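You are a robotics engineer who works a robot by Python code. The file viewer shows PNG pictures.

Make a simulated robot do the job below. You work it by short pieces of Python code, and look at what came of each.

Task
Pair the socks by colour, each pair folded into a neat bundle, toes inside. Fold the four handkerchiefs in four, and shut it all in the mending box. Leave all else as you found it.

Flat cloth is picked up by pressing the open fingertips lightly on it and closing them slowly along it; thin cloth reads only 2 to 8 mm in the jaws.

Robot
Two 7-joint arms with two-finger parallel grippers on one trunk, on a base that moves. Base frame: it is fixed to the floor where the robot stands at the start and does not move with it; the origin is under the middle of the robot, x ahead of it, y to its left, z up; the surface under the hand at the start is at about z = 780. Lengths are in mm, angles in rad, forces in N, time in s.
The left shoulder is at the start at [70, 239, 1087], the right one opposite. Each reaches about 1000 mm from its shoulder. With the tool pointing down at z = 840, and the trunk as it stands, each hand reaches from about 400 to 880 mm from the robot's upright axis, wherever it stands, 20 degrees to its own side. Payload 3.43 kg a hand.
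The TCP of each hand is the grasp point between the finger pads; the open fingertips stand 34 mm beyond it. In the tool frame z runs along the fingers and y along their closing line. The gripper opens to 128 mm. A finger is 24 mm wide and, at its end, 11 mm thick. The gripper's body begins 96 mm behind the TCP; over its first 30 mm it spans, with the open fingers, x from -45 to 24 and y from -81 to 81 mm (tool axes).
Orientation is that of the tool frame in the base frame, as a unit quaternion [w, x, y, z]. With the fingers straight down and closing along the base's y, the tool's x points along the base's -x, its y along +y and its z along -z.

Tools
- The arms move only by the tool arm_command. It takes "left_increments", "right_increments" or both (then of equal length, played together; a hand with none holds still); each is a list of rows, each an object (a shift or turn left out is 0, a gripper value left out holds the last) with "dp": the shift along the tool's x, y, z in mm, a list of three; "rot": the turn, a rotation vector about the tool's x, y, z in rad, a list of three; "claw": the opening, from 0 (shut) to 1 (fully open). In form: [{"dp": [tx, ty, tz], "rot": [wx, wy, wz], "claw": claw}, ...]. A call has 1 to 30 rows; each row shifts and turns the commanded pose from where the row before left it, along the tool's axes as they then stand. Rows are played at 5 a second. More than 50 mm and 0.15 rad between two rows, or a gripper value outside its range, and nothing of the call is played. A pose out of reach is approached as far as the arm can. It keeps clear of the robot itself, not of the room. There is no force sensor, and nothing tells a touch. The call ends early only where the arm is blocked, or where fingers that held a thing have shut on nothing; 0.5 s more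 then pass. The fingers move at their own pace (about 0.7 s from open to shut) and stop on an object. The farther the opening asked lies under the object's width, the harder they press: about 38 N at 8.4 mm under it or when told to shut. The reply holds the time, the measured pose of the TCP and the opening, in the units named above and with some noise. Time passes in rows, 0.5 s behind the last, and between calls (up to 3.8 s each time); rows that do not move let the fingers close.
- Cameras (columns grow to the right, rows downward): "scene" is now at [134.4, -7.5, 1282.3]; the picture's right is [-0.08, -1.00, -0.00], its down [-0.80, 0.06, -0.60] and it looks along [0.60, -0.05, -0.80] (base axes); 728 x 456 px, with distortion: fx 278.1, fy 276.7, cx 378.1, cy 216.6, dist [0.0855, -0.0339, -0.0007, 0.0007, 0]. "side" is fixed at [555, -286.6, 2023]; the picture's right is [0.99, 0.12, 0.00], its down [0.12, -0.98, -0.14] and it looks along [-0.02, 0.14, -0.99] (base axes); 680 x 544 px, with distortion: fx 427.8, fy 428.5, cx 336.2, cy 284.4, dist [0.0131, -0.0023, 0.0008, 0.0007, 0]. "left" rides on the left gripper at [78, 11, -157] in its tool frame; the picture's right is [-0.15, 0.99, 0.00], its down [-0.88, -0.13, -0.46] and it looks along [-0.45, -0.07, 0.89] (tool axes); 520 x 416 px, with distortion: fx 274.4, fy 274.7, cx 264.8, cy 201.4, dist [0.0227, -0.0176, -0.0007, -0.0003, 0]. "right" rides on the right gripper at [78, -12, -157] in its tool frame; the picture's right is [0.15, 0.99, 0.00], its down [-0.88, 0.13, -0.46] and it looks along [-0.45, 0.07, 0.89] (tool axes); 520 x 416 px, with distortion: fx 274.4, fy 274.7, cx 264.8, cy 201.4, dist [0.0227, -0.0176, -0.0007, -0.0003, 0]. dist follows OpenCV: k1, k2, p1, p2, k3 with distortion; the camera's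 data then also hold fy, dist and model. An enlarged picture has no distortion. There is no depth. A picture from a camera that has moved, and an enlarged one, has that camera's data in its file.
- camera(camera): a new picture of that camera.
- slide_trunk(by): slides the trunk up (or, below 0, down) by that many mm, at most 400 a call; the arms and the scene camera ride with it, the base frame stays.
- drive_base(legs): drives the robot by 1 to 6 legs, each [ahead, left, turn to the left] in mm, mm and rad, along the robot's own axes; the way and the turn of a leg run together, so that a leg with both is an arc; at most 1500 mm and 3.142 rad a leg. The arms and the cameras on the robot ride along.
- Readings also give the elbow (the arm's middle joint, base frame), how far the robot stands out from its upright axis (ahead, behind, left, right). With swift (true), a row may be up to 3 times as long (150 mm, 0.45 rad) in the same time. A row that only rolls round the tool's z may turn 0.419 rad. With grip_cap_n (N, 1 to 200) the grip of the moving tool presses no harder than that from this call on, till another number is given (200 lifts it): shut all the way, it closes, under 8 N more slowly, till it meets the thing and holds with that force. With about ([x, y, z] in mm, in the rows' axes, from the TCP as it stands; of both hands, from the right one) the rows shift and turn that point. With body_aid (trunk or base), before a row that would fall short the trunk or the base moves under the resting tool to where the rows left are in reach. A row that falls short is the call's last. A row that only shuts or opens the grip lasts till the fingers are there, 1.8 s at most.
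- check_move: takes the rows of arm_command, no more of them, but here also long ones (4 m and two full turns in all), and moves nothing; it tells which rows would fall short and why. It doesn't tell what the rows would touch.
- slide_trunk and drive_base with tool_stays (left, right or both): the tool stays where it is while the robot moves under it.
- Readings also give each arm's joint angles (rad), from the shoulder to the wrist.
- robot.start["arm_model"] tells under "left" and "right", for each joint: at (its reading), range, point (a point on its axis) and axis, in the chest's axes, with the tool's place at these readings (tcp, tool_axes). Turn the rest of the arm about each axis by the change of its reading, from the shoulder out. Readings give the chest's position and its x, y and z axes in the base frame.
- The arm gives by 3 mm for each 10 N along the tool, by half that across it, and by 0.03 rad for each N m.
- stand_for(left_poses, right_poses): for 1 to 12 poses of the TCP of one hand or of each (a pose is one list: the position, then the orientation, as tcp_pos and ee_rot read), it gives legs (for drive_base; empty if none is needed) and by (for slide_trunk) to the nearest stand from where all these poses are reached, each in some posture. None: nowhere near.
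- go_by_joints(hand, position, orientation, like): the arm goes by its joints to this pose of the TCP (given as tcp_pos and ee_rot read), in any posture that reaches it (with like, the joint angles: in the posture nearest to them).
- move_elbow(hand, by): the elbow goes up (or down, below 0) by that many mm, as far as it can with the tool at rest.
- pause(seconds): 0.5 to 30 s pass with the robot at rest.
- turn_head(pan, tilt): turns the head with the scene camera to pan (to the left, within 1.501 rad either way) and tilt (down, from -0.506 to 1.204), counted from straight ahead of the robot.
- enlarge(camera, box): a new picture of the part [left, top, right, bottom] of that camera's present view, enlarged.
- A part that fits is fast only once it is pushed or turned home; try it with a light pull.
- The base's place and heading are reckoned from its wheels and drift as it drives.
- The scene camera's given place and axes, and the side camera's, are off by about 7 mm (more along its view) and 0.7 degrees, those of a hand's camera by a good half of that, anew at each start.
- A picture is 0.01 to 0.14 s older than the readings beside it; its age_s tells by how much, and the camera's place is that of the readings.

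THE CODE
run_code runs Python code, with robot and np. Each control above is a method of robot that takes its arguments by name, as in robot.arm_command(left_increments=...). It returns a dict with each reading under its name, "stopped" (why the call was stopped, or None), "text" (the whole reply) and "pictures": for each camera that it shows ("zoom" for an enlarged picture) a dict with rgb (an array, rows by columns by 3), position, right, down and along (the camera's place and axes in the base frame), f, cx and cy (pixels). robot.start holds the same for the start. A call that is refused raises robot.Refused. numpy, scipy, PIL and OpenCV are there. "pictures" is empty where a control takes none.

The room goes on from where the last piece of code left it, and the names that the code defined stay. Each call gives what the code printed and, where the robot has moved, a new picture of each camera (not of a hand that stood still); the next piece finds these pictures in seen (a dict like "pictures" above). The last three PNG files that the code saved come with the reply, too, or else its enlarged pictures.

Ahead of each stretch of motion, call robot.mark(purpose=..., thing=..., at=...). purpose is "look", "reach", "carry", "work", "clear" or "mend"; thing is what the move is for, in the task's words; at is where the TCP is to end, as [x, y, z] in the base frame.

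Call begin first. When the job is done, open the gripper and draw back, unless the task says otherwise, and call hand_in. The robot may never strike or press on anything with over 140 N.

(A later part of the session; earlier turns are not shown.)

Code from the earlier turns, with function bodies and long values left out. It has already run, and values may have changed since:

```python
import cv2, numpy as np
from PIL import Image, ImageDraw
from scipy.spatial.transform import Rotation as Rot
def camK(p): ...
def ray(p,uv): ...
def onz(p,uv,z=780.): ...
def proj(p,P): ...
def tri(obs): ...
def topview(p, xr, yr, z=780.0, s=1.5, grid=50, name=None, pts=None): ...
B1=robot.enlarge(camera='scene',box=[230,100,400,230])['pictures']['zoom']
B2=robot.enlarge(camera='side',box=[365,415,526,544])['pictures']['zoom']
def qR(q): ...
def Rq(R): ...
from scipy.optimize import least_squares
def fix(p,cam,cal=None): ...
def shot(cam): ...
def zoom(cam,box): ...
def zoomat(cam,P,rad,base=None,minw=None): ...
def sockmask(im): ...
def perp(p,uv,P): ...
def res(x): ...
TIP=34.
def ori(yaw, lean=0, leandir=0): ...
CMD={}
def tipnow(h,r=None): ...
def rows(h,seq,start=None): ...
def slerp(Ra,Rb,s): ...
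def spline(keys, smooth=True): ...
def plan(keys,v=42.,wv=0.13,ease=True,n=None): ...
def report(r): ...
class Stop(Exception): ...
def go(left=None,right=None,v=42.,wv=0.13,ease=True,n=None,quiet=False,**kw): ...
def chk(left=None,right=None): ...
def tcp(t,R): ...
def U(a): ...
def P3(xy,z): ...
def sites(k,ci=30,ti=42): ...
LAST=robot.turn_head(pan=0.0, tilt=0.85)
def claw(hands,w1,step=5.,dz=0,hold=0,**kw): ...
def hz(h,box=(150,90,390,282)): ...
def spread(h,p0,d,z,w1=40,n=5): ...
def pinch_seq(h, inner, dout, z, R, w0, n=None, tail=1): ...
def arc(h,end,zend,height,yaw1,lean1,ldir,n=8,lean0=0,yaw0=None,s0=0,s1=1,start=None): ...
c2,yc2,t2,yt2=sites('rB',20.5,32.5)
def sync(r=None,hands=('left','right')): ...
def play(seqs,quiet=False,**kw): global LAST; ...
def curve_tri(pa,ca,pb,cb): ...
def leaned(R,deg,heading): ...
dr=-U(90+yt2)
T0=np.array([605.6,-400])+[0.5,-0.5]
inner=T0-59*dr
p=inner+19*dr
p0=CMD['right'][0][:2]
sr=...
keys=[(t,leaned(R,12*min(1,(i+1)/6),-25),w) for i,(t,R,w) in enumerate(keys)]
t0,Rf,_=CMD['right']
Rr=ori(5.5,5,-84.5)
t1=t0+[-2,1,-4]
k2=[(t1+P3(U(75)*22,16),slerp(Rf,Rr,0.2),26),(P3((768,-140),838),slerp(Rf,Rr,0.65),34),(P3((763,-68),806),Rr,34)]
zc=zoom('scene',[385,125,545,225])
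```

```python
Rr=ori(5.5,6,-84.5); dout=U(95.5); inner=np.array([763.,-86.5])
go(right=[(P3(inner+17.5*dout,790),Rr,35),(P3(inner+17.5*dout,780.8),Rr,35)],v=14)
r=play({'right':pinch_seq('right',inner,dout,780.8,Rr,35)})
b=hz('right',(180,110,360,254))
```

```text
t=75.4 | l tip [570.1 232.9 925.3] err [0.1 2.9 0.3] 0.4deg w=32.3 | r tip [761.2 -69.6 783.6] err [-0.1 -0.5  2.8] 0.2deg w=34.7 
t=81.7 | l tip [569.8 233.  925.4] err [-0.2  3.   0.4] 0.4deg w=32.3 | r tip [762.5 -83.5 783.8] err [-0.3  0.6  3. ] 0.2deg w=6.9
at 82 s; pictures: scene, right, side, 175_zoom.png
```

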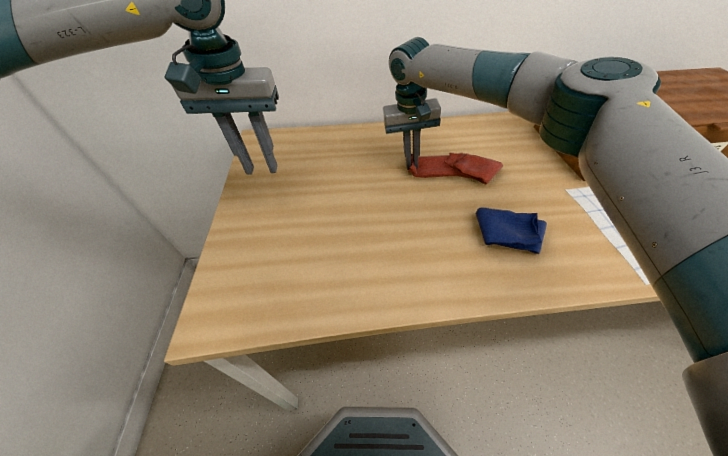

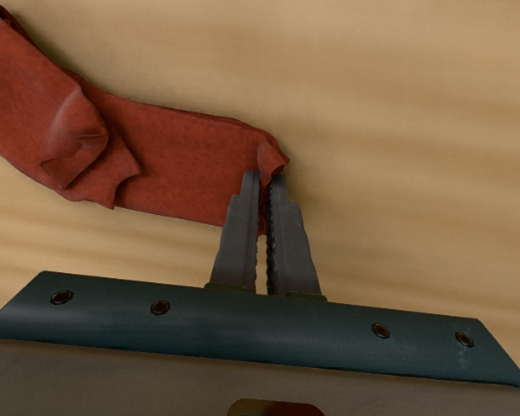

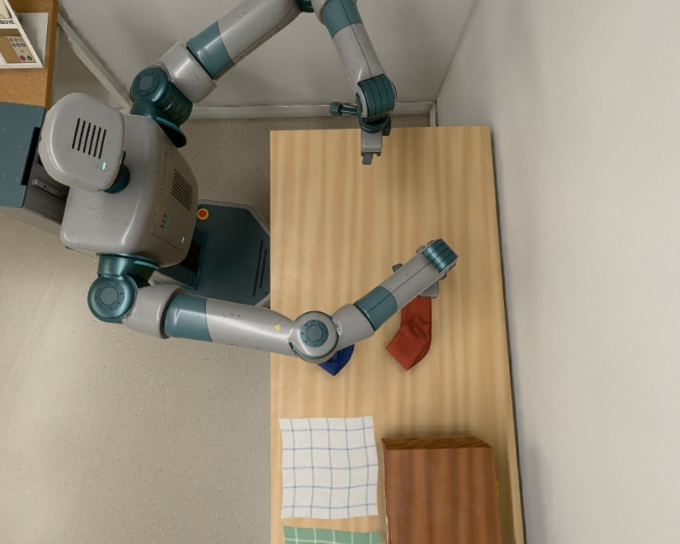

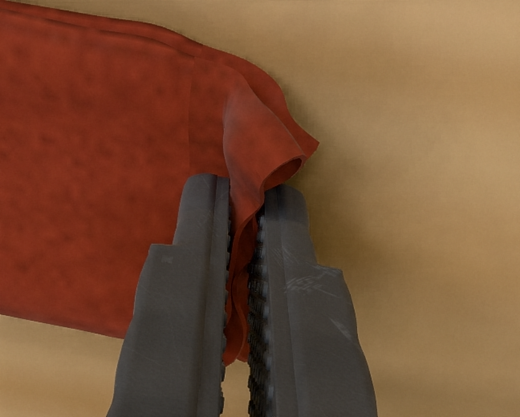

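```python
keys=arc('right',(761,-270),814,78,-8,42,86,yaw0=5.5,lean0=-6)
robot.mark(purpose="work", thing="fold the red pair's cuffs over the toes", at=tcp(keys[-1][0],keys[-1][1]))
chk(right=keys)
r=go(right=keys,v=28,wv=0.11)
zc=zoom('scene',[420,125,545,203]); zs=zoom('side',[360,295,470,383])
```

```text
every row is in reach
t=85.6 | l tip [570.1 231.7 925.6] err [0.1 1.7 0.6] 0.4deg w=32.3 | r tip [ 760.7 -270.9  815.2] err [-0.3 -0.9  1.2] 0.4deg w=5.9
at 86 s; pictures: scene, right, side, 179_zoom.png, 180_zoom.png
```

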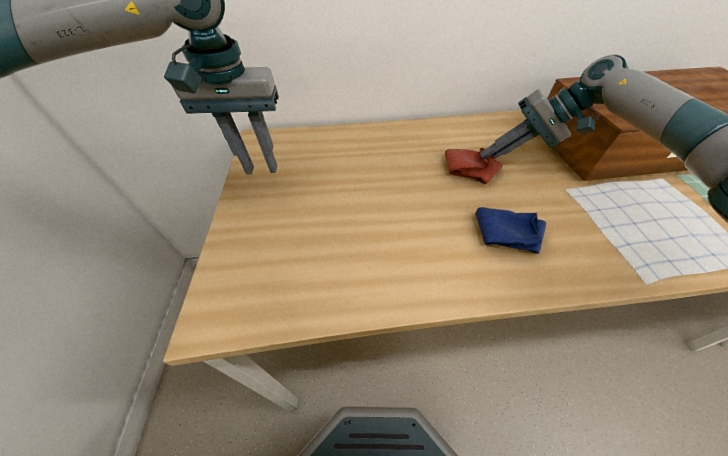

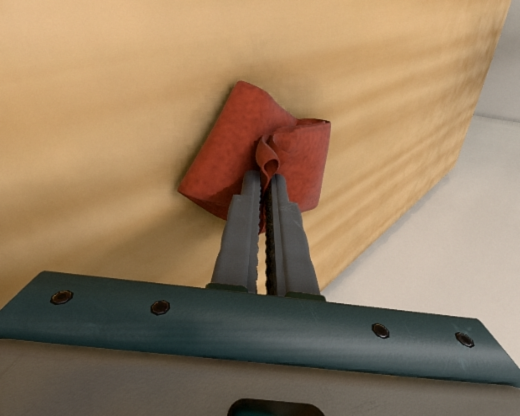

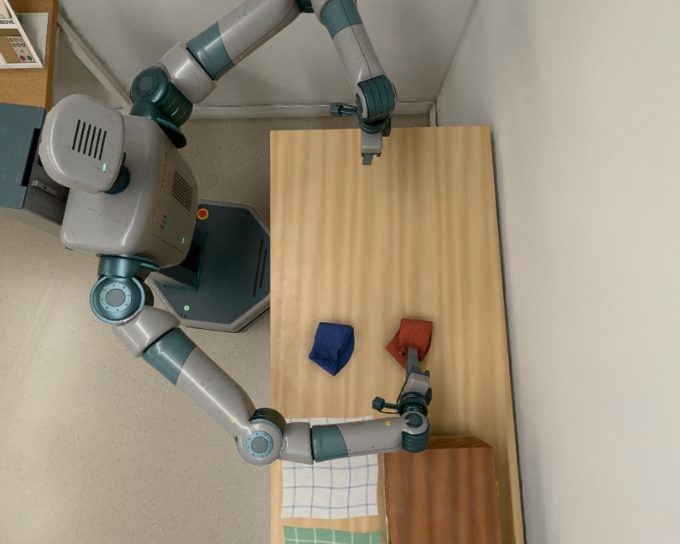

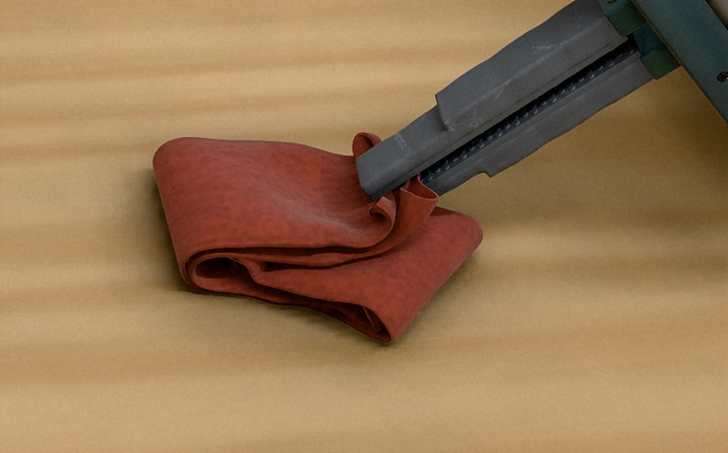

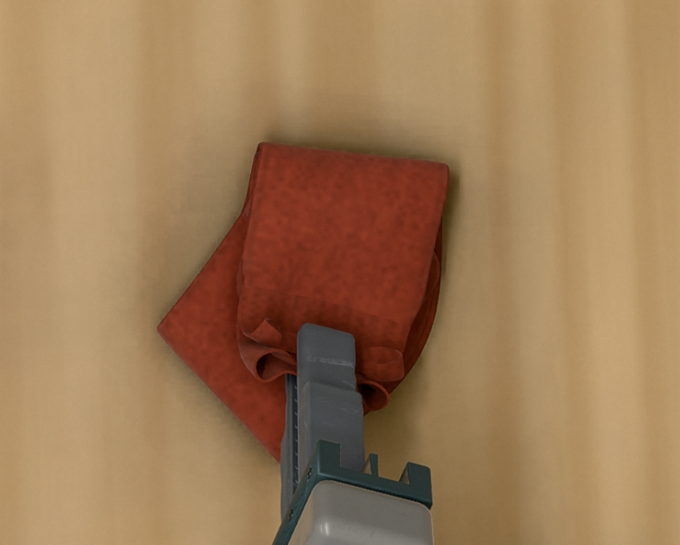

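```python
t0,Rf,_=CMD['right']; zax=Rf[:,2]
robot.mark(purpose="clear", thing="the red bundle", at=tcp(t0+[-30,-35,70],Rf))
t1=t0+[-4,0,-8]
play({'right':[(t1,Rf,0),(t1+[0,0,2],Rf,15),(t1+[0,0,4],Rf,24)]},quiet=True)
r=go(right=[(t1-zax*10+P3(U(-95)*22,6),Rf,28),(t1+[-25,-42,60],ori(-4,28,86),32)],v=30,ease=False)
zc=zoom('scene',[420,125,545,203]); zs=zoom('side',[295,295,445,415])
```

```text
t=88.1 | l tip [570.3 231.5 925.5] err [0.3 1.5 0.5] 0.4deg w=32.3 | r tip [ 731.  -313.1  867. ] err [-1.  -1.1  1. ] 0.6deg w=32.2
at 88 s; pictures: scene, right, side, 184_zoom.png, 185_zoom.png
```

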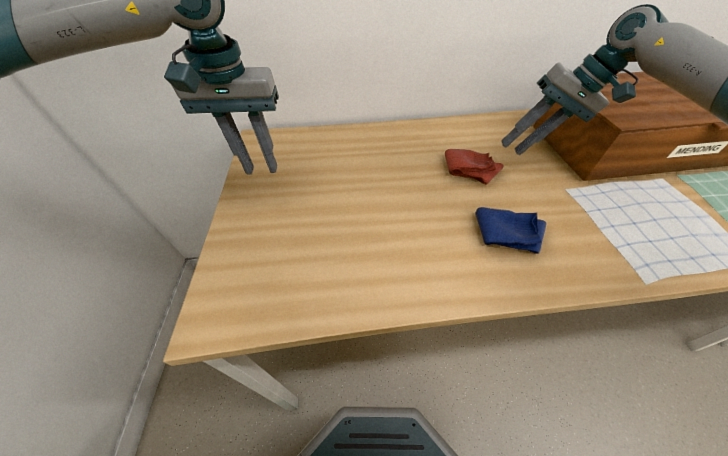

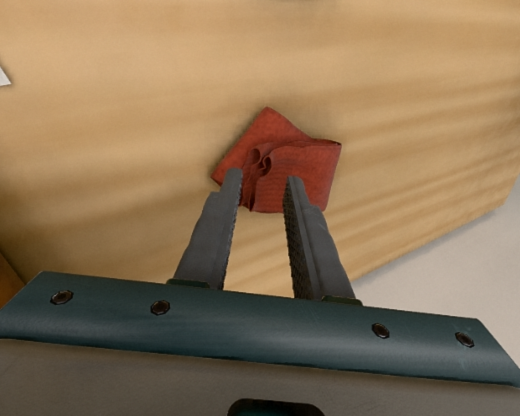

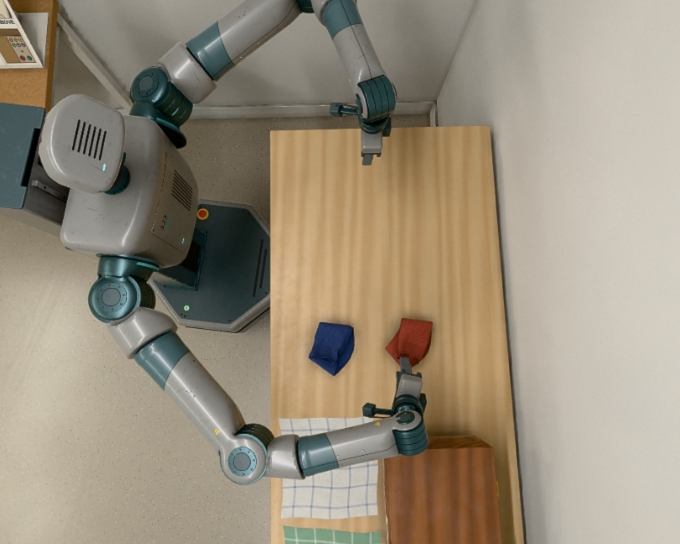

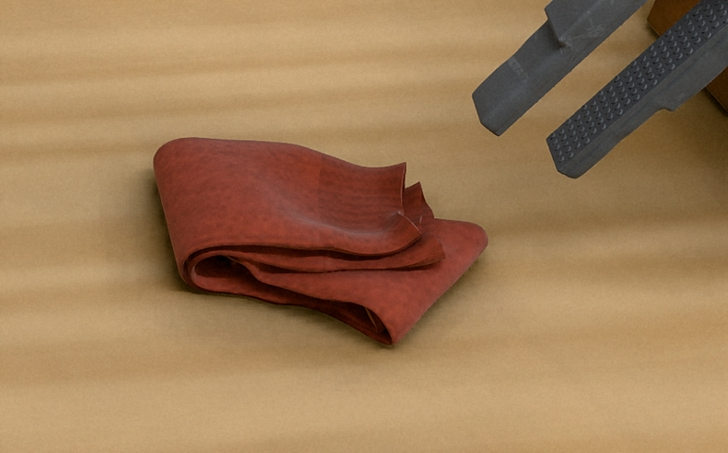

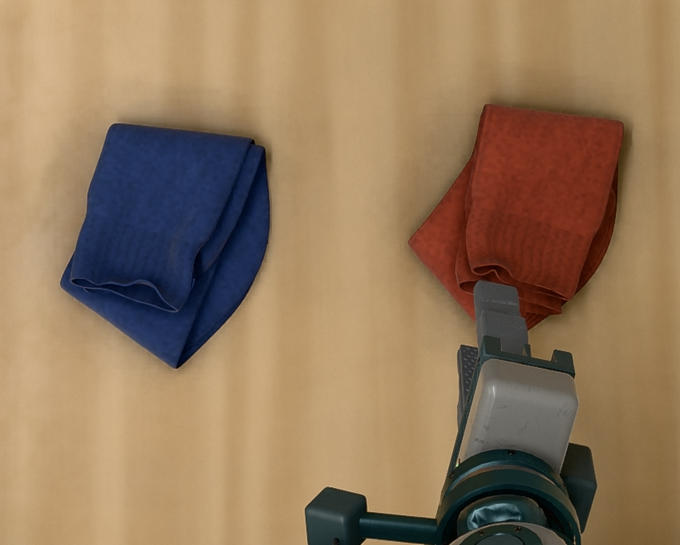

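```python
b1=fix(B1,'scene'); b2=fix(B2,'side'); k=453/544
print('FLB',onz(b1,(399*k,528*k),780),onz(b2,(72,98),780))
print('FRB',onz(b1,(705*k,277*k),780),'BLB',onz(b2,(456,87),780))
for z in (900,910,920,930):
    print(z,'FRT',onz(b1,(707*k,138*k),z),'BRT',onz(b1,(492*k,101*k),z),'FLT',onz(b2,(94,150),z),'BLT',onz(b2,(543,137),z))
zs=zoom('side',[365,490,432,544]); zc=zoom('scene',[600,80,728,190])
```

```text
FLB [ 705.2 -518.8  780. ] [ 706.9 -516.5  780. ]
FRB [  780.  -1011.9   780. ] BLB [ 956.1 -479.2  780. ]
900 FRT [  828.1 -1080.5   900. ] BRT [ 1098.8 -1037.8   900. ] FLT [ 708.1 -521.9  900. ] BLT [ 970.2 -482.6  900. ]
910 FRT [  810.5 -1055.7   910. ] BRT [ 1074.5 -1014.1   910. ] FLT [ 706.7 -519.8  910. ] BLT [ 966.5 -480.8  910. ]
920 FRT [  792.9 -1030.9   920. ] BRT [1050.2 -990.4  920. ] FLT [ 705.3 -517.7  920. ] BLT [ 962.8 -479.1  920. ]
930 FRT [  775.3 -1006.2   930. ] BRT [1025.9 -966.7  930. ] FLT [ 703.9 -515.6  930. ] BLT [ 959.1 -477.3  930. ]
at 88 s; pictures: 187_zoom.png, 188_zoom.png
```

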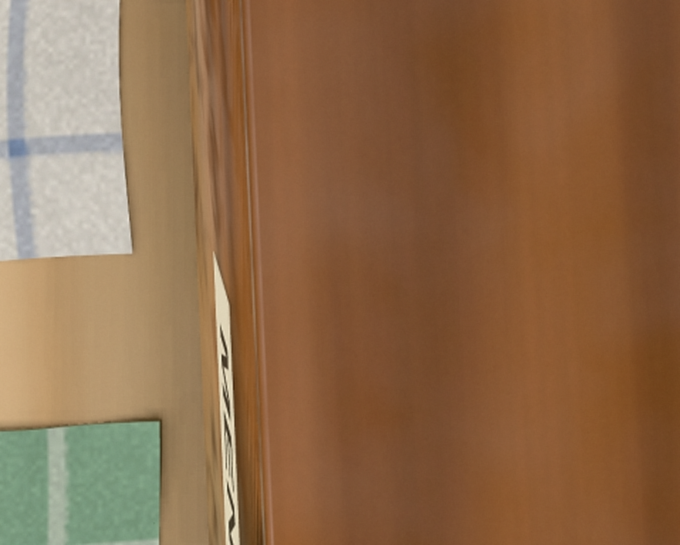

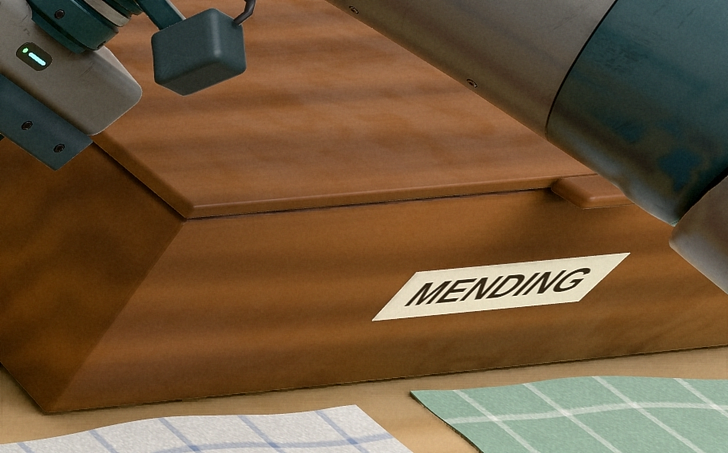

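```python
TH=np.radians(8.36); RT=Rot.from_euler('z',TH).as_matrix()
def W(a,b=None,z=None):
    p=np.array([a,b,z],float) if b is not None else np.array(a,float)
    return RT@p
def Tb(P): return np.array(P,float)@RT
def oriT(yaw,lean=0,ld=0): return RT@ori(yaw,lean,ld)
def inT(p):
    q=dict(p)
    for k in('position','right','down','along'): q[k]=Tb(p[k])
    return q
def tv(p,ar,br,**kw): return topview(inT(p),ar,br,**kw)
def horiz(phi,side):
    # fingers along +a, pitched down by phi; tool x to the left (side=1) or right (-1)
    f=np.radians(phi); z=np.array([np.cos(f),0,-np.sin(f)]); x=np.array([0,side,0.]); return RT@np.c_[x,np.cross(z,x),z]
AM=robot.start['arm_model']
def fk(h,q):
    m=AM[h]; T=np.eye(4); pts=[]
    for i in range(7):
        ax=np.array(m['axis'][i]); ax=ax/np.linalg.norm(ax); p=np.array(m['point'][i]); pts.append((T@np.r_[p,1])[:3])
        Ri=Rot.from_rotvec(ax*(q[i]-m['at'][i])).as_matrix(); Ti=np.eye(4); Ti[:3,:3]=Ri; Ti[:3,3]=p-Ri@p; T=T@Ti
    return (T@np.r_[m['tcp'],1])[:3],T[:3,:3]@np.array(m['tool_axes']).T,np.array(pts)
def chest(r=None):
    r=r or LAST; return np.array(r['chest position']),np.array(r['chest axes']).T
for h in('left','right'):
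    p,R,pts=fk(h,LAST[h+'_joint angles']); c,Rc=chest(); print(c+Rc@p,LAST[h+'_tcp_pos'],c+Rc@pts[3],LAST[h+'_elbow'])
def ik(h,tip,R,q0,c,Rc,wq=0.02,qref=None):
    P=Rc.T@(np.array(tip)-TIP*R[:,2]-c); Rt=Rc.T@R; rg=np.array(AM[h]['range']); qref=np.array(q0 if qref is None else qref)
    def f(q):
        p,Rr,_=fk(h,q); return np.r_[(p-P)/10,Rot.from_matrix(Rt.T@Rr).as_rotvec()*30,(q-qref)*wq]
    s=least_squares(f,np.clip(q0,rg[:,0]+0.04,rg[:,1]-0.04),bounds=(rg[:,0]+0.03,rg[:,1]-0.03))
    return s.x,np.linalg.norm(s.fun[:3])*10,np.linalg.norm(s.fun[3:6])/30,Tb(c+Rc@fk(h,s.x)[2][3])
np.set_printoptions(precision=2)
for side in(1,-1):
  for up in(0,130):
    q=np.array(LAST['right_joint angles']); cN=W(5,-640,1087+up); print('side',side,'up',up)
    for nm,t,R in [('mid',W(600,-864,950),slerp(oriT(-8),horiz(0,side),.5)),('pre',W(570,-864,922),horiz(0,side)),('tab',W(620,-864,922),horiz(0,side)),('50',W(735,-864,1110),horiz(22,side)),('105',W(945,-864,1165),horiz(55,side))]:
        q,e,er,el=ik('right',t,R,q,cN,RT); print('  ',nm,q,round(e,1),round(er,2),el.round())
np.set_printoptions(precision=1)
```

```text
[566.3 232.2 962.1] [570.4, 231.5, 959.5] [ 388.3  517.9 1165.3] [388.0, 518.0, 1165.0]
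[ 725.5 -329.1  900.7] [729.7, -329.0, 897.0] [ 390.4 -525.6 1076.2] [390.0, -526.0, 1076.0]
side 1 up 0
   mid [ 1.26  1.08 -1.04  2.38 -2.1   1.28 -1.15] 0.0 0.0 [  291. -1244.  1036.]
   pre [-0.03 -0.37  0.2   2.48 -2.83  0.86 -2.13] 29.7 0.05 [  91. -730.  685.]
   tab [ 0.1  -0.37  0.26  2.46 -2.83  1.01 -2.13] 6.1 0.03 [ 142. -731.  691.]
   50 [ 1.06  0.38 -0.38  2.14 -2.83  1.86 -1.03] 0.0 0.0 [  437. -1025.   918.]
   105 [ 1.92  0.05 -1.07  0.17 -2.09  1.38 -1.47] 7.2 0.02 [ 467. -871. 1252.]
side 1 up 130
   mid [ 0.81  1.05 -0.93  2.35 -2.42  1.17 -1.2 ] 0.0 0.0 [  257. -1236.  1070.]
   pre [-0.27 -0.2   0.1   2.32 -2.83  0.5  -2.01] 0.0 0.0 [ -10. -798.  804.]
   tab [-0.14 -0.22  0.13  2.22 -2.83  0.53 -2.04] 0.0 0.0 [  44. -791.  798.]
   50 [ 1.04  0.74 -0.9   2.2  -2.83  1.51 -0.52] 0.0 0.0 [  370. -1148.  1068.]
   105 [ 1.57  0.2  -0.76  0.72 -2.43  1.49 -1.27] 0.0 0.0 [ 494. -943. 1242.]
side -1 up 0
   mid [ 1.74  0.63 -1.64  2.33 -2.17  1.98 -2.14] 0.0 0.0 [  432. -1103.  1148.]
   pre [ 1.98  0.25 -2.54  2.48 -2.83  1.98 -2.09] 64.9 0.24 [ 466. -965. 1230.]
   tab [ 1.99  0.26 -2.54  2.48 -2.83  1.98 -2.1 ] 46.7 0.24 [ 463. -970. 1238.]
   50 [ 2.53  0.58 -2.51  2.14 -2.49  0.9  -2.71] 0.0 0.0 [  303. -1096.  1376.]
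   105 [ 2.34  0.33 -2.54  1.47 -2.01  0.54 -2.97] 80.9 0.51 [ 385. -998. 1355.]
side -1 up 130
   mid [ 1.48  0.62 -1.76  2.3  -2.49  1.94 -2.08] 0.0 0.0 [  437. -1100.  1178.]
   pre [ 1.75  0.22 -2.54  2.37 -2.83  1.98 -2.07] 70.1 0.37 [ 491. -952. 1267.]
   tab [ 1.73  0.19 -2.54  2.26 -2.83  1.98 -2.07] 62.5 0.35 [ 493. -943. 1258.]
   50 [ 2.25  0.58 -2.54  2.2  -2.82  1.08 -2.5 ] 0.0 0.0 [  374. -1096.  1431.]
   105 [ 2.18  0.33 -2.54  1.46 -2.08  0.53 -2.97] 61.4 0.39 [  421. -1001.  1433.]
at 88 s; pictures: none, as the robot has not moved
```

```python
def lidR(phi,yaw,side):
    base=RT.T@horiz(0,side)
    return RT@Rot.from_euler('y',phi,degrees=True).as_matrix()@Rot.from_euler('z',yaw,degrees=True).as_matrix()@base
np.set_printoptions(precision=2)
for side in(1,-1):
  for up,bb in((130,-640),(130,-700)):
    q=np.array(LAST['right_joint angles']); cN=W(5,bb,1087+up); print('side',side,'up',up,bb)
    Rp=lidR(15,38,side)
    for nm,t,R in [('m1',W(650,-864,980),slerp(oriT(-12,28,80),Rp,.33)),('m2',W(600,-864,950),slerp(oriT(-12,28,80),Rp,.66)),('pre',W(570,-890,930),Rp),('tab',W(615,-864,922),Rp),('25',W(650,-864,1020),lidR(20,34,side)),('50',W(735,-864,1110),lidR(25,30,side)),('80',W(840,-864,1165),lidR(40,25,side)),('105',W(945,-864,1165),lidR(55,20,side))]:
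        q,e,er,el=ik('right',t,R,q,cN,RT); print('  ',nm,q,round(e,1),round(er,2),el.round())
np.set_printoptions(precision=1)
```

```text
side 1 up 130 -640
   m1 [ 1.34  1.08 -1.39  1.84 -1.34  0.86 -2.07] 0.0 0.0 [  297. -1241.  1171.]
   m2 [ 1.04  1.27 -1.37  2.11 -1.74  0.32 -1.66] 0.0 0.0 [  211. -1278.  1145.]
   pre [ 0.92  1.34 -1.6   2.19 -1.16 -0.36 -2.27] 0.0 0.0 [  173. -1288.  1140.]
   tab [ 1.    1.22 -1.64  2.11 -1.02 -0.36 -2.37] 0.0 0.0 [  220. -1270.  1122.]
   25 [ 1.64  1.21 -2.05  2.2  -0.31 -0.39 -2.73] 0.0 0.0 [  251. -1268.  1217.]
   50 [ 2.14  0.97 -2.37  2.02  0.1  -0.3  -2.73] 0.0 0.0 [  302. -1220.  1338.]
   80 [ 2.26  0.64 -2.54  1.66  0.77 -0.11 -2.97] 18.3 0.13 [  361. -1119.  1424.]
   105 [ 2.14  0.47 -2.54  1.4   0.95 -0.12 -2.97] 57.7 0.4 [  413. -1055.  1407.]
side 1 up 130 -700
   m1 [ 1.31  0.98 -1.35  1.89 -1.5   0.86 -1.87] 0.0 0.0 [  329. -1277.  1158.]
   m2 [ 0.85  1.13 -1.12  2.18 -2.09  0.49 -1.34] 0.0 0.0 [  239. -1313.  1091.]
   pre [ 0.02  0.93 -0.4   2.26 -2.54  0.38 -1.14] 0.0 0.0 [  108. -1274.   952.]
   tab [ 0.18  0.83 -0.51  2.16 -2.53  0.42 -1.19] 0.0 0.0 [  153. -1246.   929.]
   25 [ 0.45  0.81 -0.48  2.25 -2.45  0.81 -1.01] 0.0 0.0 [  230. -1240.   956.]
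   50 [ 0.83  0.7  -0.53  2.06 -2.3   1.09 -1.  ] 0.0 0.0 [  339. -1204.  1012.]
   80 [ 1.21  0.51 -0.61  1.56 -2.16  1.36 -1.09] 0.0 0.0 [  439. -1130.  1109.]
   105 [ 1.55  0.21 -0.68  0.66 -2.14  1.39 -1.41] 0.0 0.0 [  494. -1008.  1237.]
side -1 up 130 -640
   m1 [ 1.39  0.98 -1.38  2.05 -1.92  1.15 -2.48] 0.0 0.0 [  331. -1218.  1179.]
   m2 [ 1.12  1.17 -1.46  2.38 -2.78  0.87 -2.72] 0.0 0.0 [  248. -1261.  1137.]
   pre [ 2.07  1.18 -2.47  2.29 -2.83  0.34 -2.97] 75.8 0.46 [  243. -1267.  1283.]
   tab [ 1.89  1.08 -2.31  2.17 -2.83  0.34 -2.97] 68.0 0.45 [  289. -1245.  1269.]
   25 [ 2.04  1.1  -2.32  2.2  -2.83  0.38 -2.97] 34.7 0.22 [  273. -1249.  1296.]
   50 [ 2.06  1.01 -2.26  2.02 -2.83  0.31 -2.97] 0.7 0.0 [  300. -1228.  1319.]
   80 [ 2.26  0.64 -2.54  1.66 -2.37  0.11 -2.97] 18.3 0.13 [  361. -1119.  1424.]
   105 [ 2.14  0.47 -2.54  1.4  -2.19  0.12 -2.97] 57.7 0.4 [  413. -1055.  1407.]
side -1 up 130 -700
   m1 [ 1.39  0.86 -1.37  2.07 -1.99  1.22 -2.35] 0.0 0.0 [  372. -1241.  1171.]
   m2 [ 1.15  1.01 -1.5   2.41 -2.83  1.05 -2.64] 0.0 0.0 [  305. -1284.  1118.]
   pre [ 1.87  1.08 -2.24  2.36 -2.83  0.55 -2.97] 72.9 0.44 [  292. -1304.  1266.]
   tab [ 1.77  0.98 -2.16  2.22 -2.83  0.52 -2.97] 65.2 0.43 [  331. -1278.  1254.]
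   25 [ 1.87  1.   -2.13  2.25 -2.83  0.55 -2.97] 32.0 0.21 [  317. -1285.  1278.]
   50 [ 1.95  0.92 -2.11  2.06 -2.82  0.47 -2.97] 0.0 0.0 [  337. -1263.  1307.]
   80 [ 2.27  0.52 -2.54  1.66 -2.27  0.13 -2.97] 12.8 0.09 [  378. -1136.  1444.]
   105 [ 2.15  0.37 -2.54  1.4  -2.1   0.15 -2.97] 55.8 0.37 [  424. -1077.  1419.]
at 88 s; pictures: none, as the robot has not moved
```

```python
sd=shot('side'); print('chest front',Tb(onz(sd,[(198,200),(198,200)],1100)),Tb(onz(sd,(190,225),950)),'base front',Tb(onz(sd,(271,260),250)))
np.set_printoptions(precision=2)
for up,aa,bb in((70,30,-640),(70,30,-690),(130,30,-660)):
    q=np.array(LAST['right_joint angles']); cN=W(aa+5,bb,1087+up); print('up',up,aa,bb)
    Rp=lidR(32,30,1)
    for nm,t,R in [('m1',W(650,-864,980),slerp(oriT(-12,28,80),Rp,.33)),('m2',W(600,-864,950),slerp(oriT(-12,28,80),Rp,.66)),('pre',W(575,-885,945),Rp),('tab',W(615,-864,915),Rp),('25',W(650,-864,1020),lidR(34,30,1)),('50',W(735,-864,1110),lidR(38,28,1)),('80',W(840,-864,1165),lidR(45,24,1)),('105',W(945,-864,1165),lidR(55,20,1))]:
        q,e,er,el=ik('right',t,R,q,cN,RT); print('  ',nm,q,round(e,1),round(er,2),el.round())
np.set_printoptions(precision=1)
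```

```text
chest front [[ 204.5  -30.9 1100. ]
 [ 204.5  -30.9 1100. ]] [135.9 -43.  950. ] base front [237.3   6.1 250. ]
up 70 30 -640
   m1 [ 1.47  1.1  -1.36  1.94 -1.37  1.02 -1.82] 0.0 0.0 [  323. -1246.  1143.]
   m2 [ 1.26  1.3  -1.35  2.28 -1.84  0.67 -1.22] 0.0 0.0 [  242. -1283.  1121.]
   pre [ 0.91  1.41 -1.19  2.48 -2.64  0.59 -0.34] 0.0 0.0 [  186. -1297.  1107.]
   tab [ 0.9   1.27 -1.21  2.37 -2.69  0.61 -0.35] 0.0 0.0 [  230. -1279.  1070.]
   25 [ 1.2   1.24 -1.15  2.32 -2.19  0.77 -0.58] 0.0 0.0 [  263. -1273.  1109.]
   50 [ 1.44  1.04 -1.11  2.01 -1.86  0.98 -0.79] 0.0 0.0 [  342. -1234.  1142.]
   80 [ 1.61  0.78 -1.14  1.53 -1.72  1.19 -0.99] 0.0 0.0 [  426. -1157.  1187.]
   105 [ 1.73  0.41 -1.16  0.76 -1.66  1.33 -1.34] 0.0 0.0 [  497. -1024.  1238.]
up 70 30 -690
   m1 [ 1.45  1.01 -1.34  1.98 -1.47  1.02 -1.67] 0.0 0.0 [  354. -1275.  1136.]
   m2 [ 1.18  1.17 -1.24  2.33 -2.01  0.78 -1.02] 0.0 0.0 [  284. -1312.  1095.]
   pre [ 0.35 -0.05  0.43  2.48 -2.35  1.98 -1.69] 12.1 0.02 [ 277. -919.  766.]
   tab [ 0.3  -0.11  0.34  2.41 -2.49  1.84 -1.77] 0.0 0.0 [ 258. -893.  760.]
   25 [ 0.6   0.08  0.18  2.36 -2.41  1.98 -1.41] 0.0 0.0 [ 369. -968.  825.]
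   50 [ 0.92  0.17  0.04  2.04 -2.42  1.98 -1.28] 0.0 0.0 [  458. -1000.   931.]
   80 [ 1.21  0.15 -0.07  1.55 -2.52  1.9  -1.34] 0.0 0.0 [ 509. -991. 1040.]
   105 [ 1.52  0.1  -0.16  0.79 -2.6   1.67 -1.49] 0.0 0.0 [ 528. -965. 1171.]
up 130 30 -660
   m1 [ 1.35  1.07 -1.38  1.96 -1.49  0.93 -1.78] 0.0 0.0 [  331. -1258.  1174.]
   m2 [ 1.04  1.23 -1.27  2.26 -2.05  0.64 -1.13] 0.0 0.0 [  255. -1292.  1139.]
   pre [ 0.51  1.28 -0.92  2.44 -2.8   0.63 -0.37] 0.0 0.0 [  191. -1301.  1098.]
   tab [ 0.56  1.14 -0.97  2.31 -2.78  0.64 -0.44] 0.0 0.0 [  225. -1277.  1057.]
   25 [ 0.88  1.14 -0.96  2.32 -2.36  0.8  -0.58] 0.0 0.0 [  269. -1277.  1104.]
   50 [ 1.18  0.98 -0.94  2.06 -2.03  1.02 -0.77] 0.0 0.0 [  350. -1239.  1137.]
   80 [ 1.41  0.74 -0.97  1.6  -1.88  1.21 -0.96] 0.0 0.0 [  435. -1166.  1184.]
   105 [ 1.58  0.42 -1.02  0.9  -1.82  1.32 -1.27] 0.0 0.0 [  502. -1049.  1241.]
at 88 s; pictures: none, as the robot has not moved
```

```python
def basepose(r=None): return np.array((r or LAST)['robot x, y, heading'],float)
def leg_to(a,b,head=TH):
    x,y,h=basepose(); tgt=W(a,b,0)[:2]; d=Rot.from_euler('z',-h).as_matrix()[:2,:2]@(tgt-[x,y]); w=head-h
    if abs(w)<1e-4: return [float(d[0]),float(d[1]),0.]
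    V=np.array([[np.sin(w),-(1-np.cos(w))],[1-np.cos(w),np.sin(w)]])/w; v=np.linalg.solve(V,d)
    return [float(v[0]),float(v[1]),float(w)]
def after(r):
    global LAST
    LAST=r; sync(r); report(r); print('base',Tb(np.r_[basepose()[:2],0])[:2],round(float(np.degrees(basepose()[2]-TH)),2),'chest z',r['chest position'][2])
    extra=[l for l in r['text'].split('\n') if not any(l.startswith(k) for k in('clock','left_','right_','trunk travel','robot x','stands','chest','head','left joints allow','right joints allow'))]
    if extra: print('  >>',' '.join(extra)[:600])
Rp=lidR(30,36,1)
robot.mark(purpose="reach", thing="the mending box's lid", at=tcp(W(570,-890,950),Rp))
after(robot.slide_trunk(by=90))
# the same pose relative to the robot as it stands now
x,y,h=basepose(); Rb=Rot.from_euler('z',h).as_matrix()
rel=np.array([570-20,-890+620,950.]); t=Rb@rel+[x,y,0]; R=Rb@RT.T@Rp
chk(right=[(t,R,None)])
go(right=[(t,R,26)])
print(LAST['right_joint angles'],LAST['right_elbow'])
after(robot.drive_base(legs=[leg_to(20,-620)]))
LAST=robot.turn_head(pan=-0.15,tilt=0.72)
```

```text
t=90.0 | l tip [ 570.1  231.2 1014.7] err [-0.8  0.6  0.8] 0.0deg w=32.3 | r tip [ 731.5 -313.   956.6] err [-0.8  0.6  0.8] 0.0deg w=32.2 
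base [-1.3  2.3] -8.59 chest z 1176.8
every row is in reach
t=93.7 | l tip [ 570.5  231.1 1015.5] err [-0.4  0.5  1.6] 0.0deg w=32.3 | r tip [ 546.6 -270.1  950.6] err [-0.8 -0.   0.6] 0.4deg w=26.2 
[0.927, 1.492, -1.297, 2.37, -2.634, 0.283, -0.426] [127.0, -664.0, 1145.0]
t=97.6 | l tip [ 647.9 -308.3 1015.7] err [-0.8  0.6  0.8] 0.0deg w=32.3 | r tip [ 697.2 -807.6  950.3] err [-0.8  0.6  0.8] 0.0deg w=26.2 
base [  24.3 -629.1] -0.11 chest z 1176.9
at 99 s; pictures: scene, right, left, side
```

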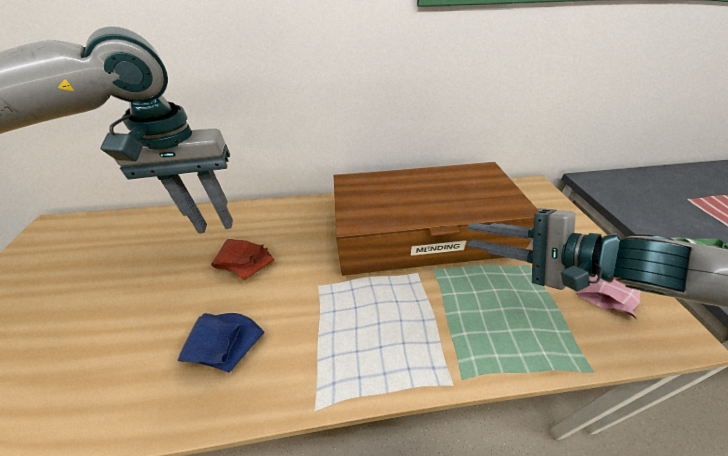

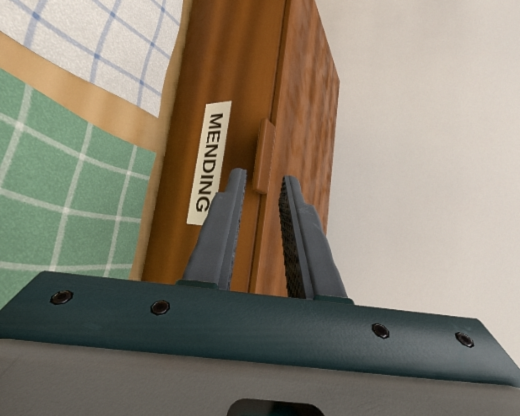

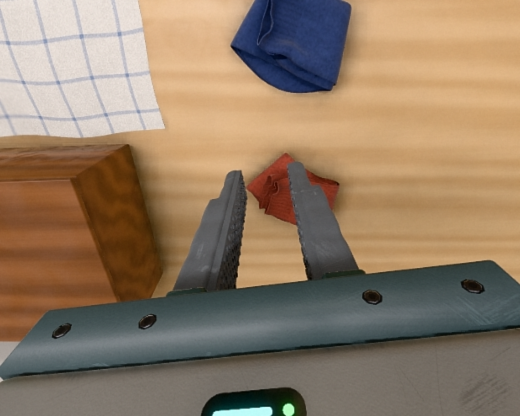

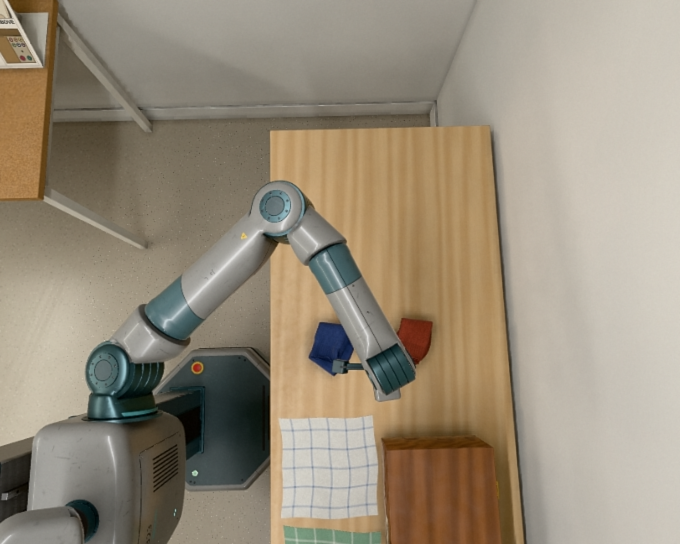

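```python
TA=zoom('scene',[390,195,512,271]); TB=zoom('right',[215,105,335,201]); 
sc=shot('scene'); TC=zoom('scene',[320,150,560,300])
print(LAST['stands out'])
```

```text
[620.0, 300.0, 590.0, 740.0]
at 99 s; pictures: 196_zoom.png, 197_zoom.png, 199_zoom.png
```

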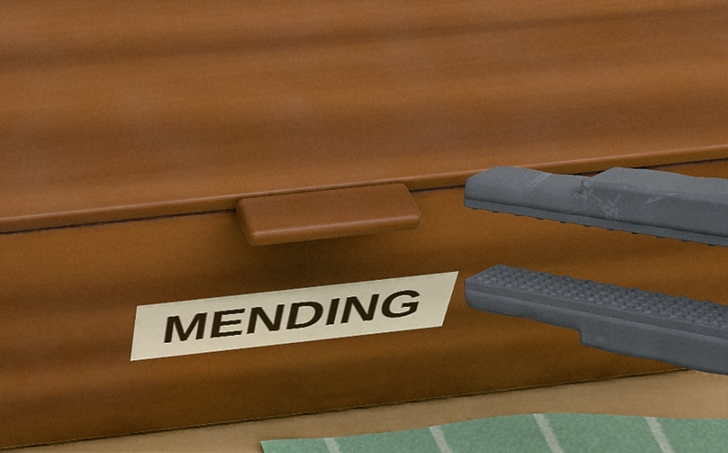

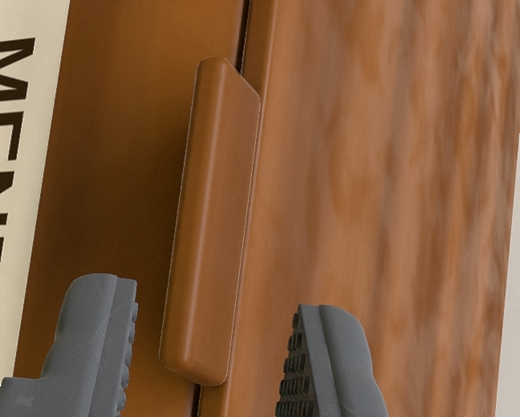

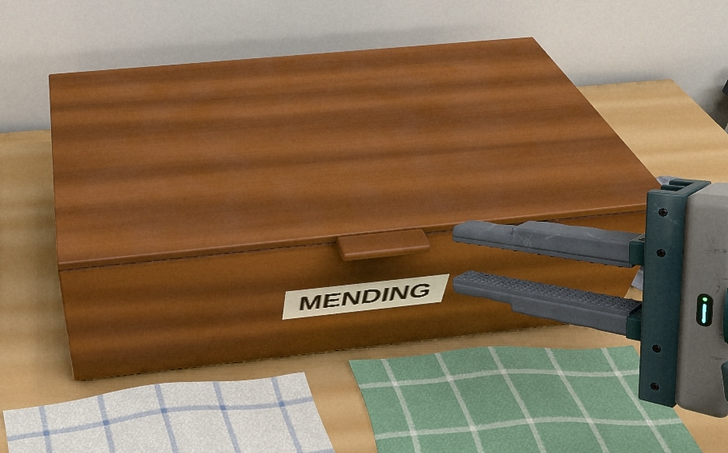

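```python
for nm,a,b in [('FLtop',(249,233),(223,56)),('FLbot',(250,246),(197,60)),('FRtop',(421,214),(183,378)),('FRbot',(419,228),(158,366)),('BLtop',(240,198),(261,95)),('BRtop',(404,182),(228,390))]:
    X,e=tri([(TA,a),(TB,b)]); print(nm,Tb(X),e)
print('FLB',Tb(onz(TC,(76,381),780)))
for z in(920,925,930): print(z,'FLT',Tb(onz(TC,(57,262),z)),'BLT',Tb(onz(TC,(49,74),z)),'BRT',Tb(onz(TC,(532,37),z)))
print(Tb(tipnow('right')))
# the fingertip as the head camera sees it
R=qR(LAST['right_ee_rot']); t=tipnow('right')
for q in[(12,-13,0),(-12,-13,0),(12,13,0)]: print(q,proj(TA,t+R@np.array(q,float)))
```

```text
FLtop [ 605.1 -824.7  927.4] [0.1, 0.1]
FLbot [ 603.8 -825.6  921.6] [0.4, 0.4]
FRtop [ 607.1 -895.1  926.5] [0.5, 0.5]
FRbot [ 603.4 -893.6  922.5] [0.3, 0.3]
BLtop [ 622.4 -825.8  929.2] [0.0, 0.0]
BRtop [ 623.4 -893.7  929. ] [0.8, 0.8]
FLB [ 626.5 -612.1  780. ]
920 FLT [ 634.  -609.6  920. ] BLT [ 895.9 -609.2  920. ] BRT [  897.2 -1115.4   920. ]
925 FLT [ 629.1 -610.   925. ] BLT [ 888.1 -609.5  925. ] BRT [  889.3 -1110.3   925. ]
930 FLT [ 624.1 -610.3  930. ] BLT [ 880.3 -609.9  930. ] BRT [  881.5 -1105.2   930. ]
[ 572.4 -899.9  950.4]
(12, -13, 0) [463.9 272.9]
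(-12, -13, 0) [497.5 257. ]
(12, 13, 0) [463.4 203.9]
at 99 s; pictures: none, as the robot has not moved
```

```python
HINGE=np.array([881.,921.]); RTAB=277.; BTAB=-860.
def lidpose(th,back=0.,g=None):
    phi=np.interp(th,[0,30,60,90,110],[30,33,40,53,60]); yaw=np.interp(th,[0,30,90,110],[36,34,22,20])
    s=np.interp(th,[0,6,25,70,100],[19,19,34,40,46]); g=g or np.interp(th,[0,60,80,100],[32,32,38,45])
    t=np.radians(th); f=np.radians(phi); m=max(t,f)
    K=HINGE+RTAB*np.array([-np.cos(t),np.sin(t)]); fw=np.array([np.cos(f),-np.sin(f)]); up=np.array([np.sin(f),np.cos(f)])
    L=K+s*np.array([np.cos(m),-np.sin(m)])-12*np.sin(np.radians(yaw))*fw-back*up
    c=L+up*g/2
    return (W(c[0],BTAB+np.interp(th,[0,25],[4,13]),c[1]),lidR(phi,yaw,1),g)
k0=lidpose(0,back=3.5); print(Tb(k0[0]))
ths=[0,5,12,20,30,40,50,60,70,80,88,95,102,108]
chk(right=[k0]+[lidpose(t) for t in ths])
robot.mark(purpose="reach", thing="the mending box's lid", at=tcp(k0[0],k0[1]))
r=go(right=[(k0[0]-k0[1][:,2]*35,k0[1],32),k0],v=20)
a=zoom('scene',[390,195,512,271]); b=zoom('right',[205,120,335,224])
```

```text
[ 620.6 -856.   925.9]
every row is in reach
t=100.4 | l tip [ 647.8 -307.6 1015.5] err [-0.9  1.2  0.6] 0.1deg w=32.3 | r tip [ 737.5 -755.7  926.9] err [-0.9  1.   1.1] 0.2deg w=33.2
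at 100 s; pictures: scene, right, side, 202_zoom.png, 203_zoom.png
```

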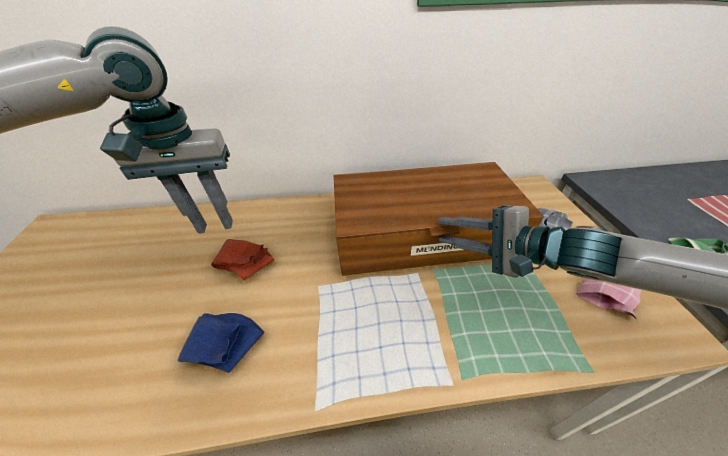

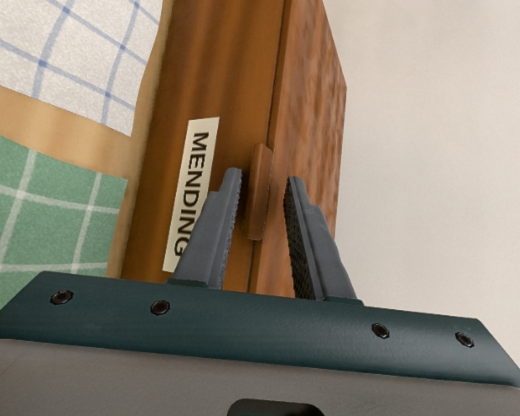

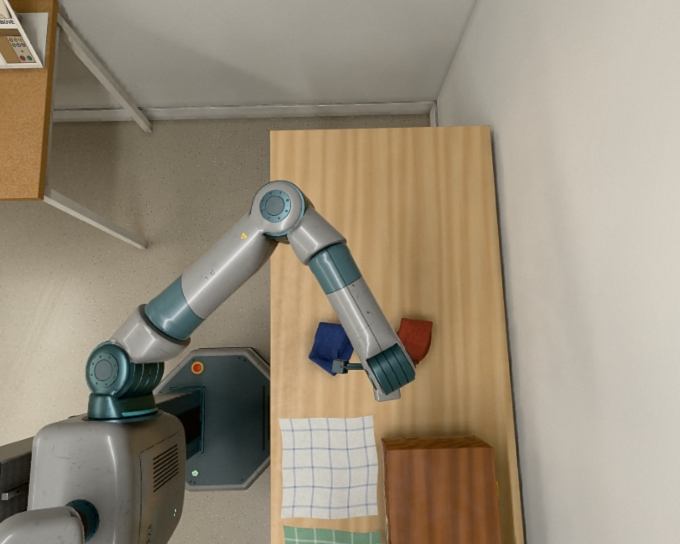

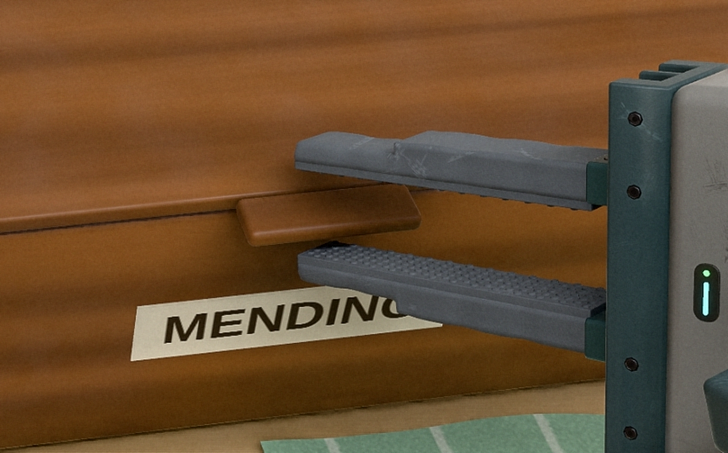

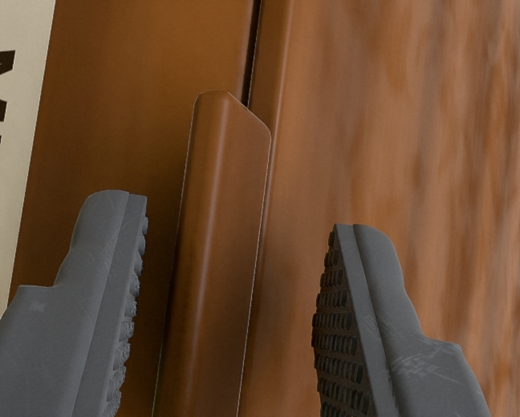

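```python
robot.mark(purpose="work", thing="open the mending box's lid", at=tcp(*lidpose(100)[:2]))
r=go(right=[lidpose(t) for t in(0,5,12,20)],v=20)
a=zoom('scene',[380,140,560,252]); b=zoom('right',[205,120,335,224])
```

```text
t=102.4 | l tip [ 648.  -307.6 1015.5] err [-0.7  1.2  0.6] 0.1deg w=32.3 | r tip [ 764.  -744.5 1017.3] err [-1.4  1.   0.3] 0.2deg w=33.5
at 102 s; pictures: scene, right, side, 206_zoom.png, 207_zoom.png
```

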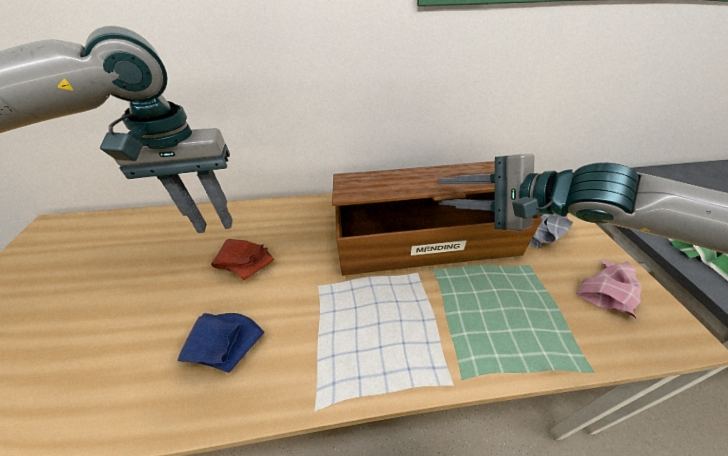

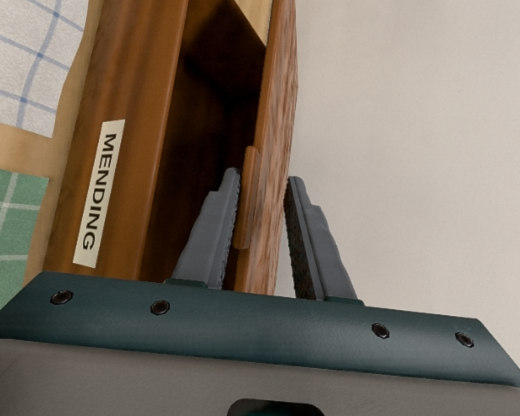

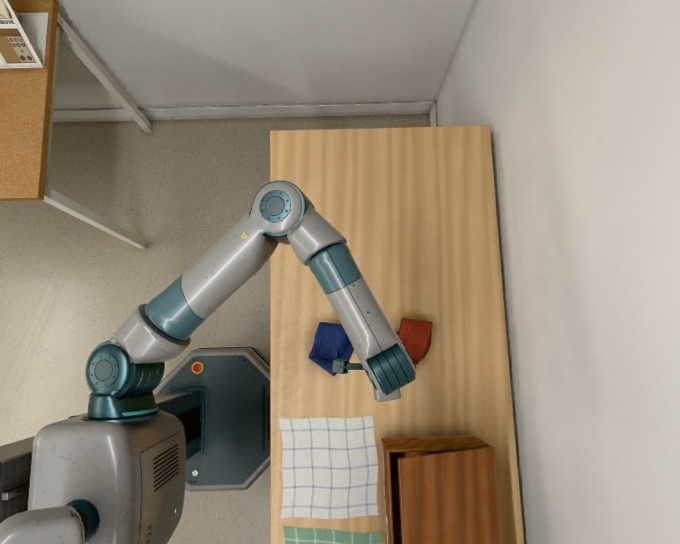

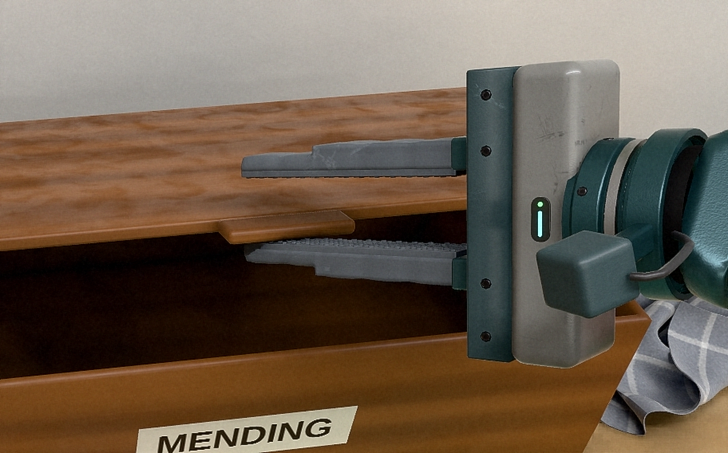

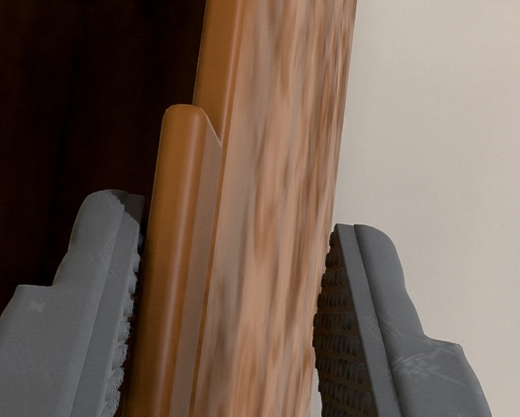

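```python
r=go(right=[lidpose(t) for t in(30,40,50,60,70,80,88,94)],v=30)
a=zoom('scene',[350,10,590,160]); b=zoom('right',[190,110,350,238]); c=zoom('scene',[510,190,728,326])
```

```text
t=106.2 | l tip [ 647.9 -306.7 1015.3] err [-0.8  2.1  0.4] 0.1deg w=32.3 | r tip [1024.9 -703.6 1169.7] err [-0.6  1.8  0.9] 0.2deg w=43.5
at 106 s; pictures: scene, right, side, 210_zoom.png, 211_zoom.png, 212_zoom.png
```

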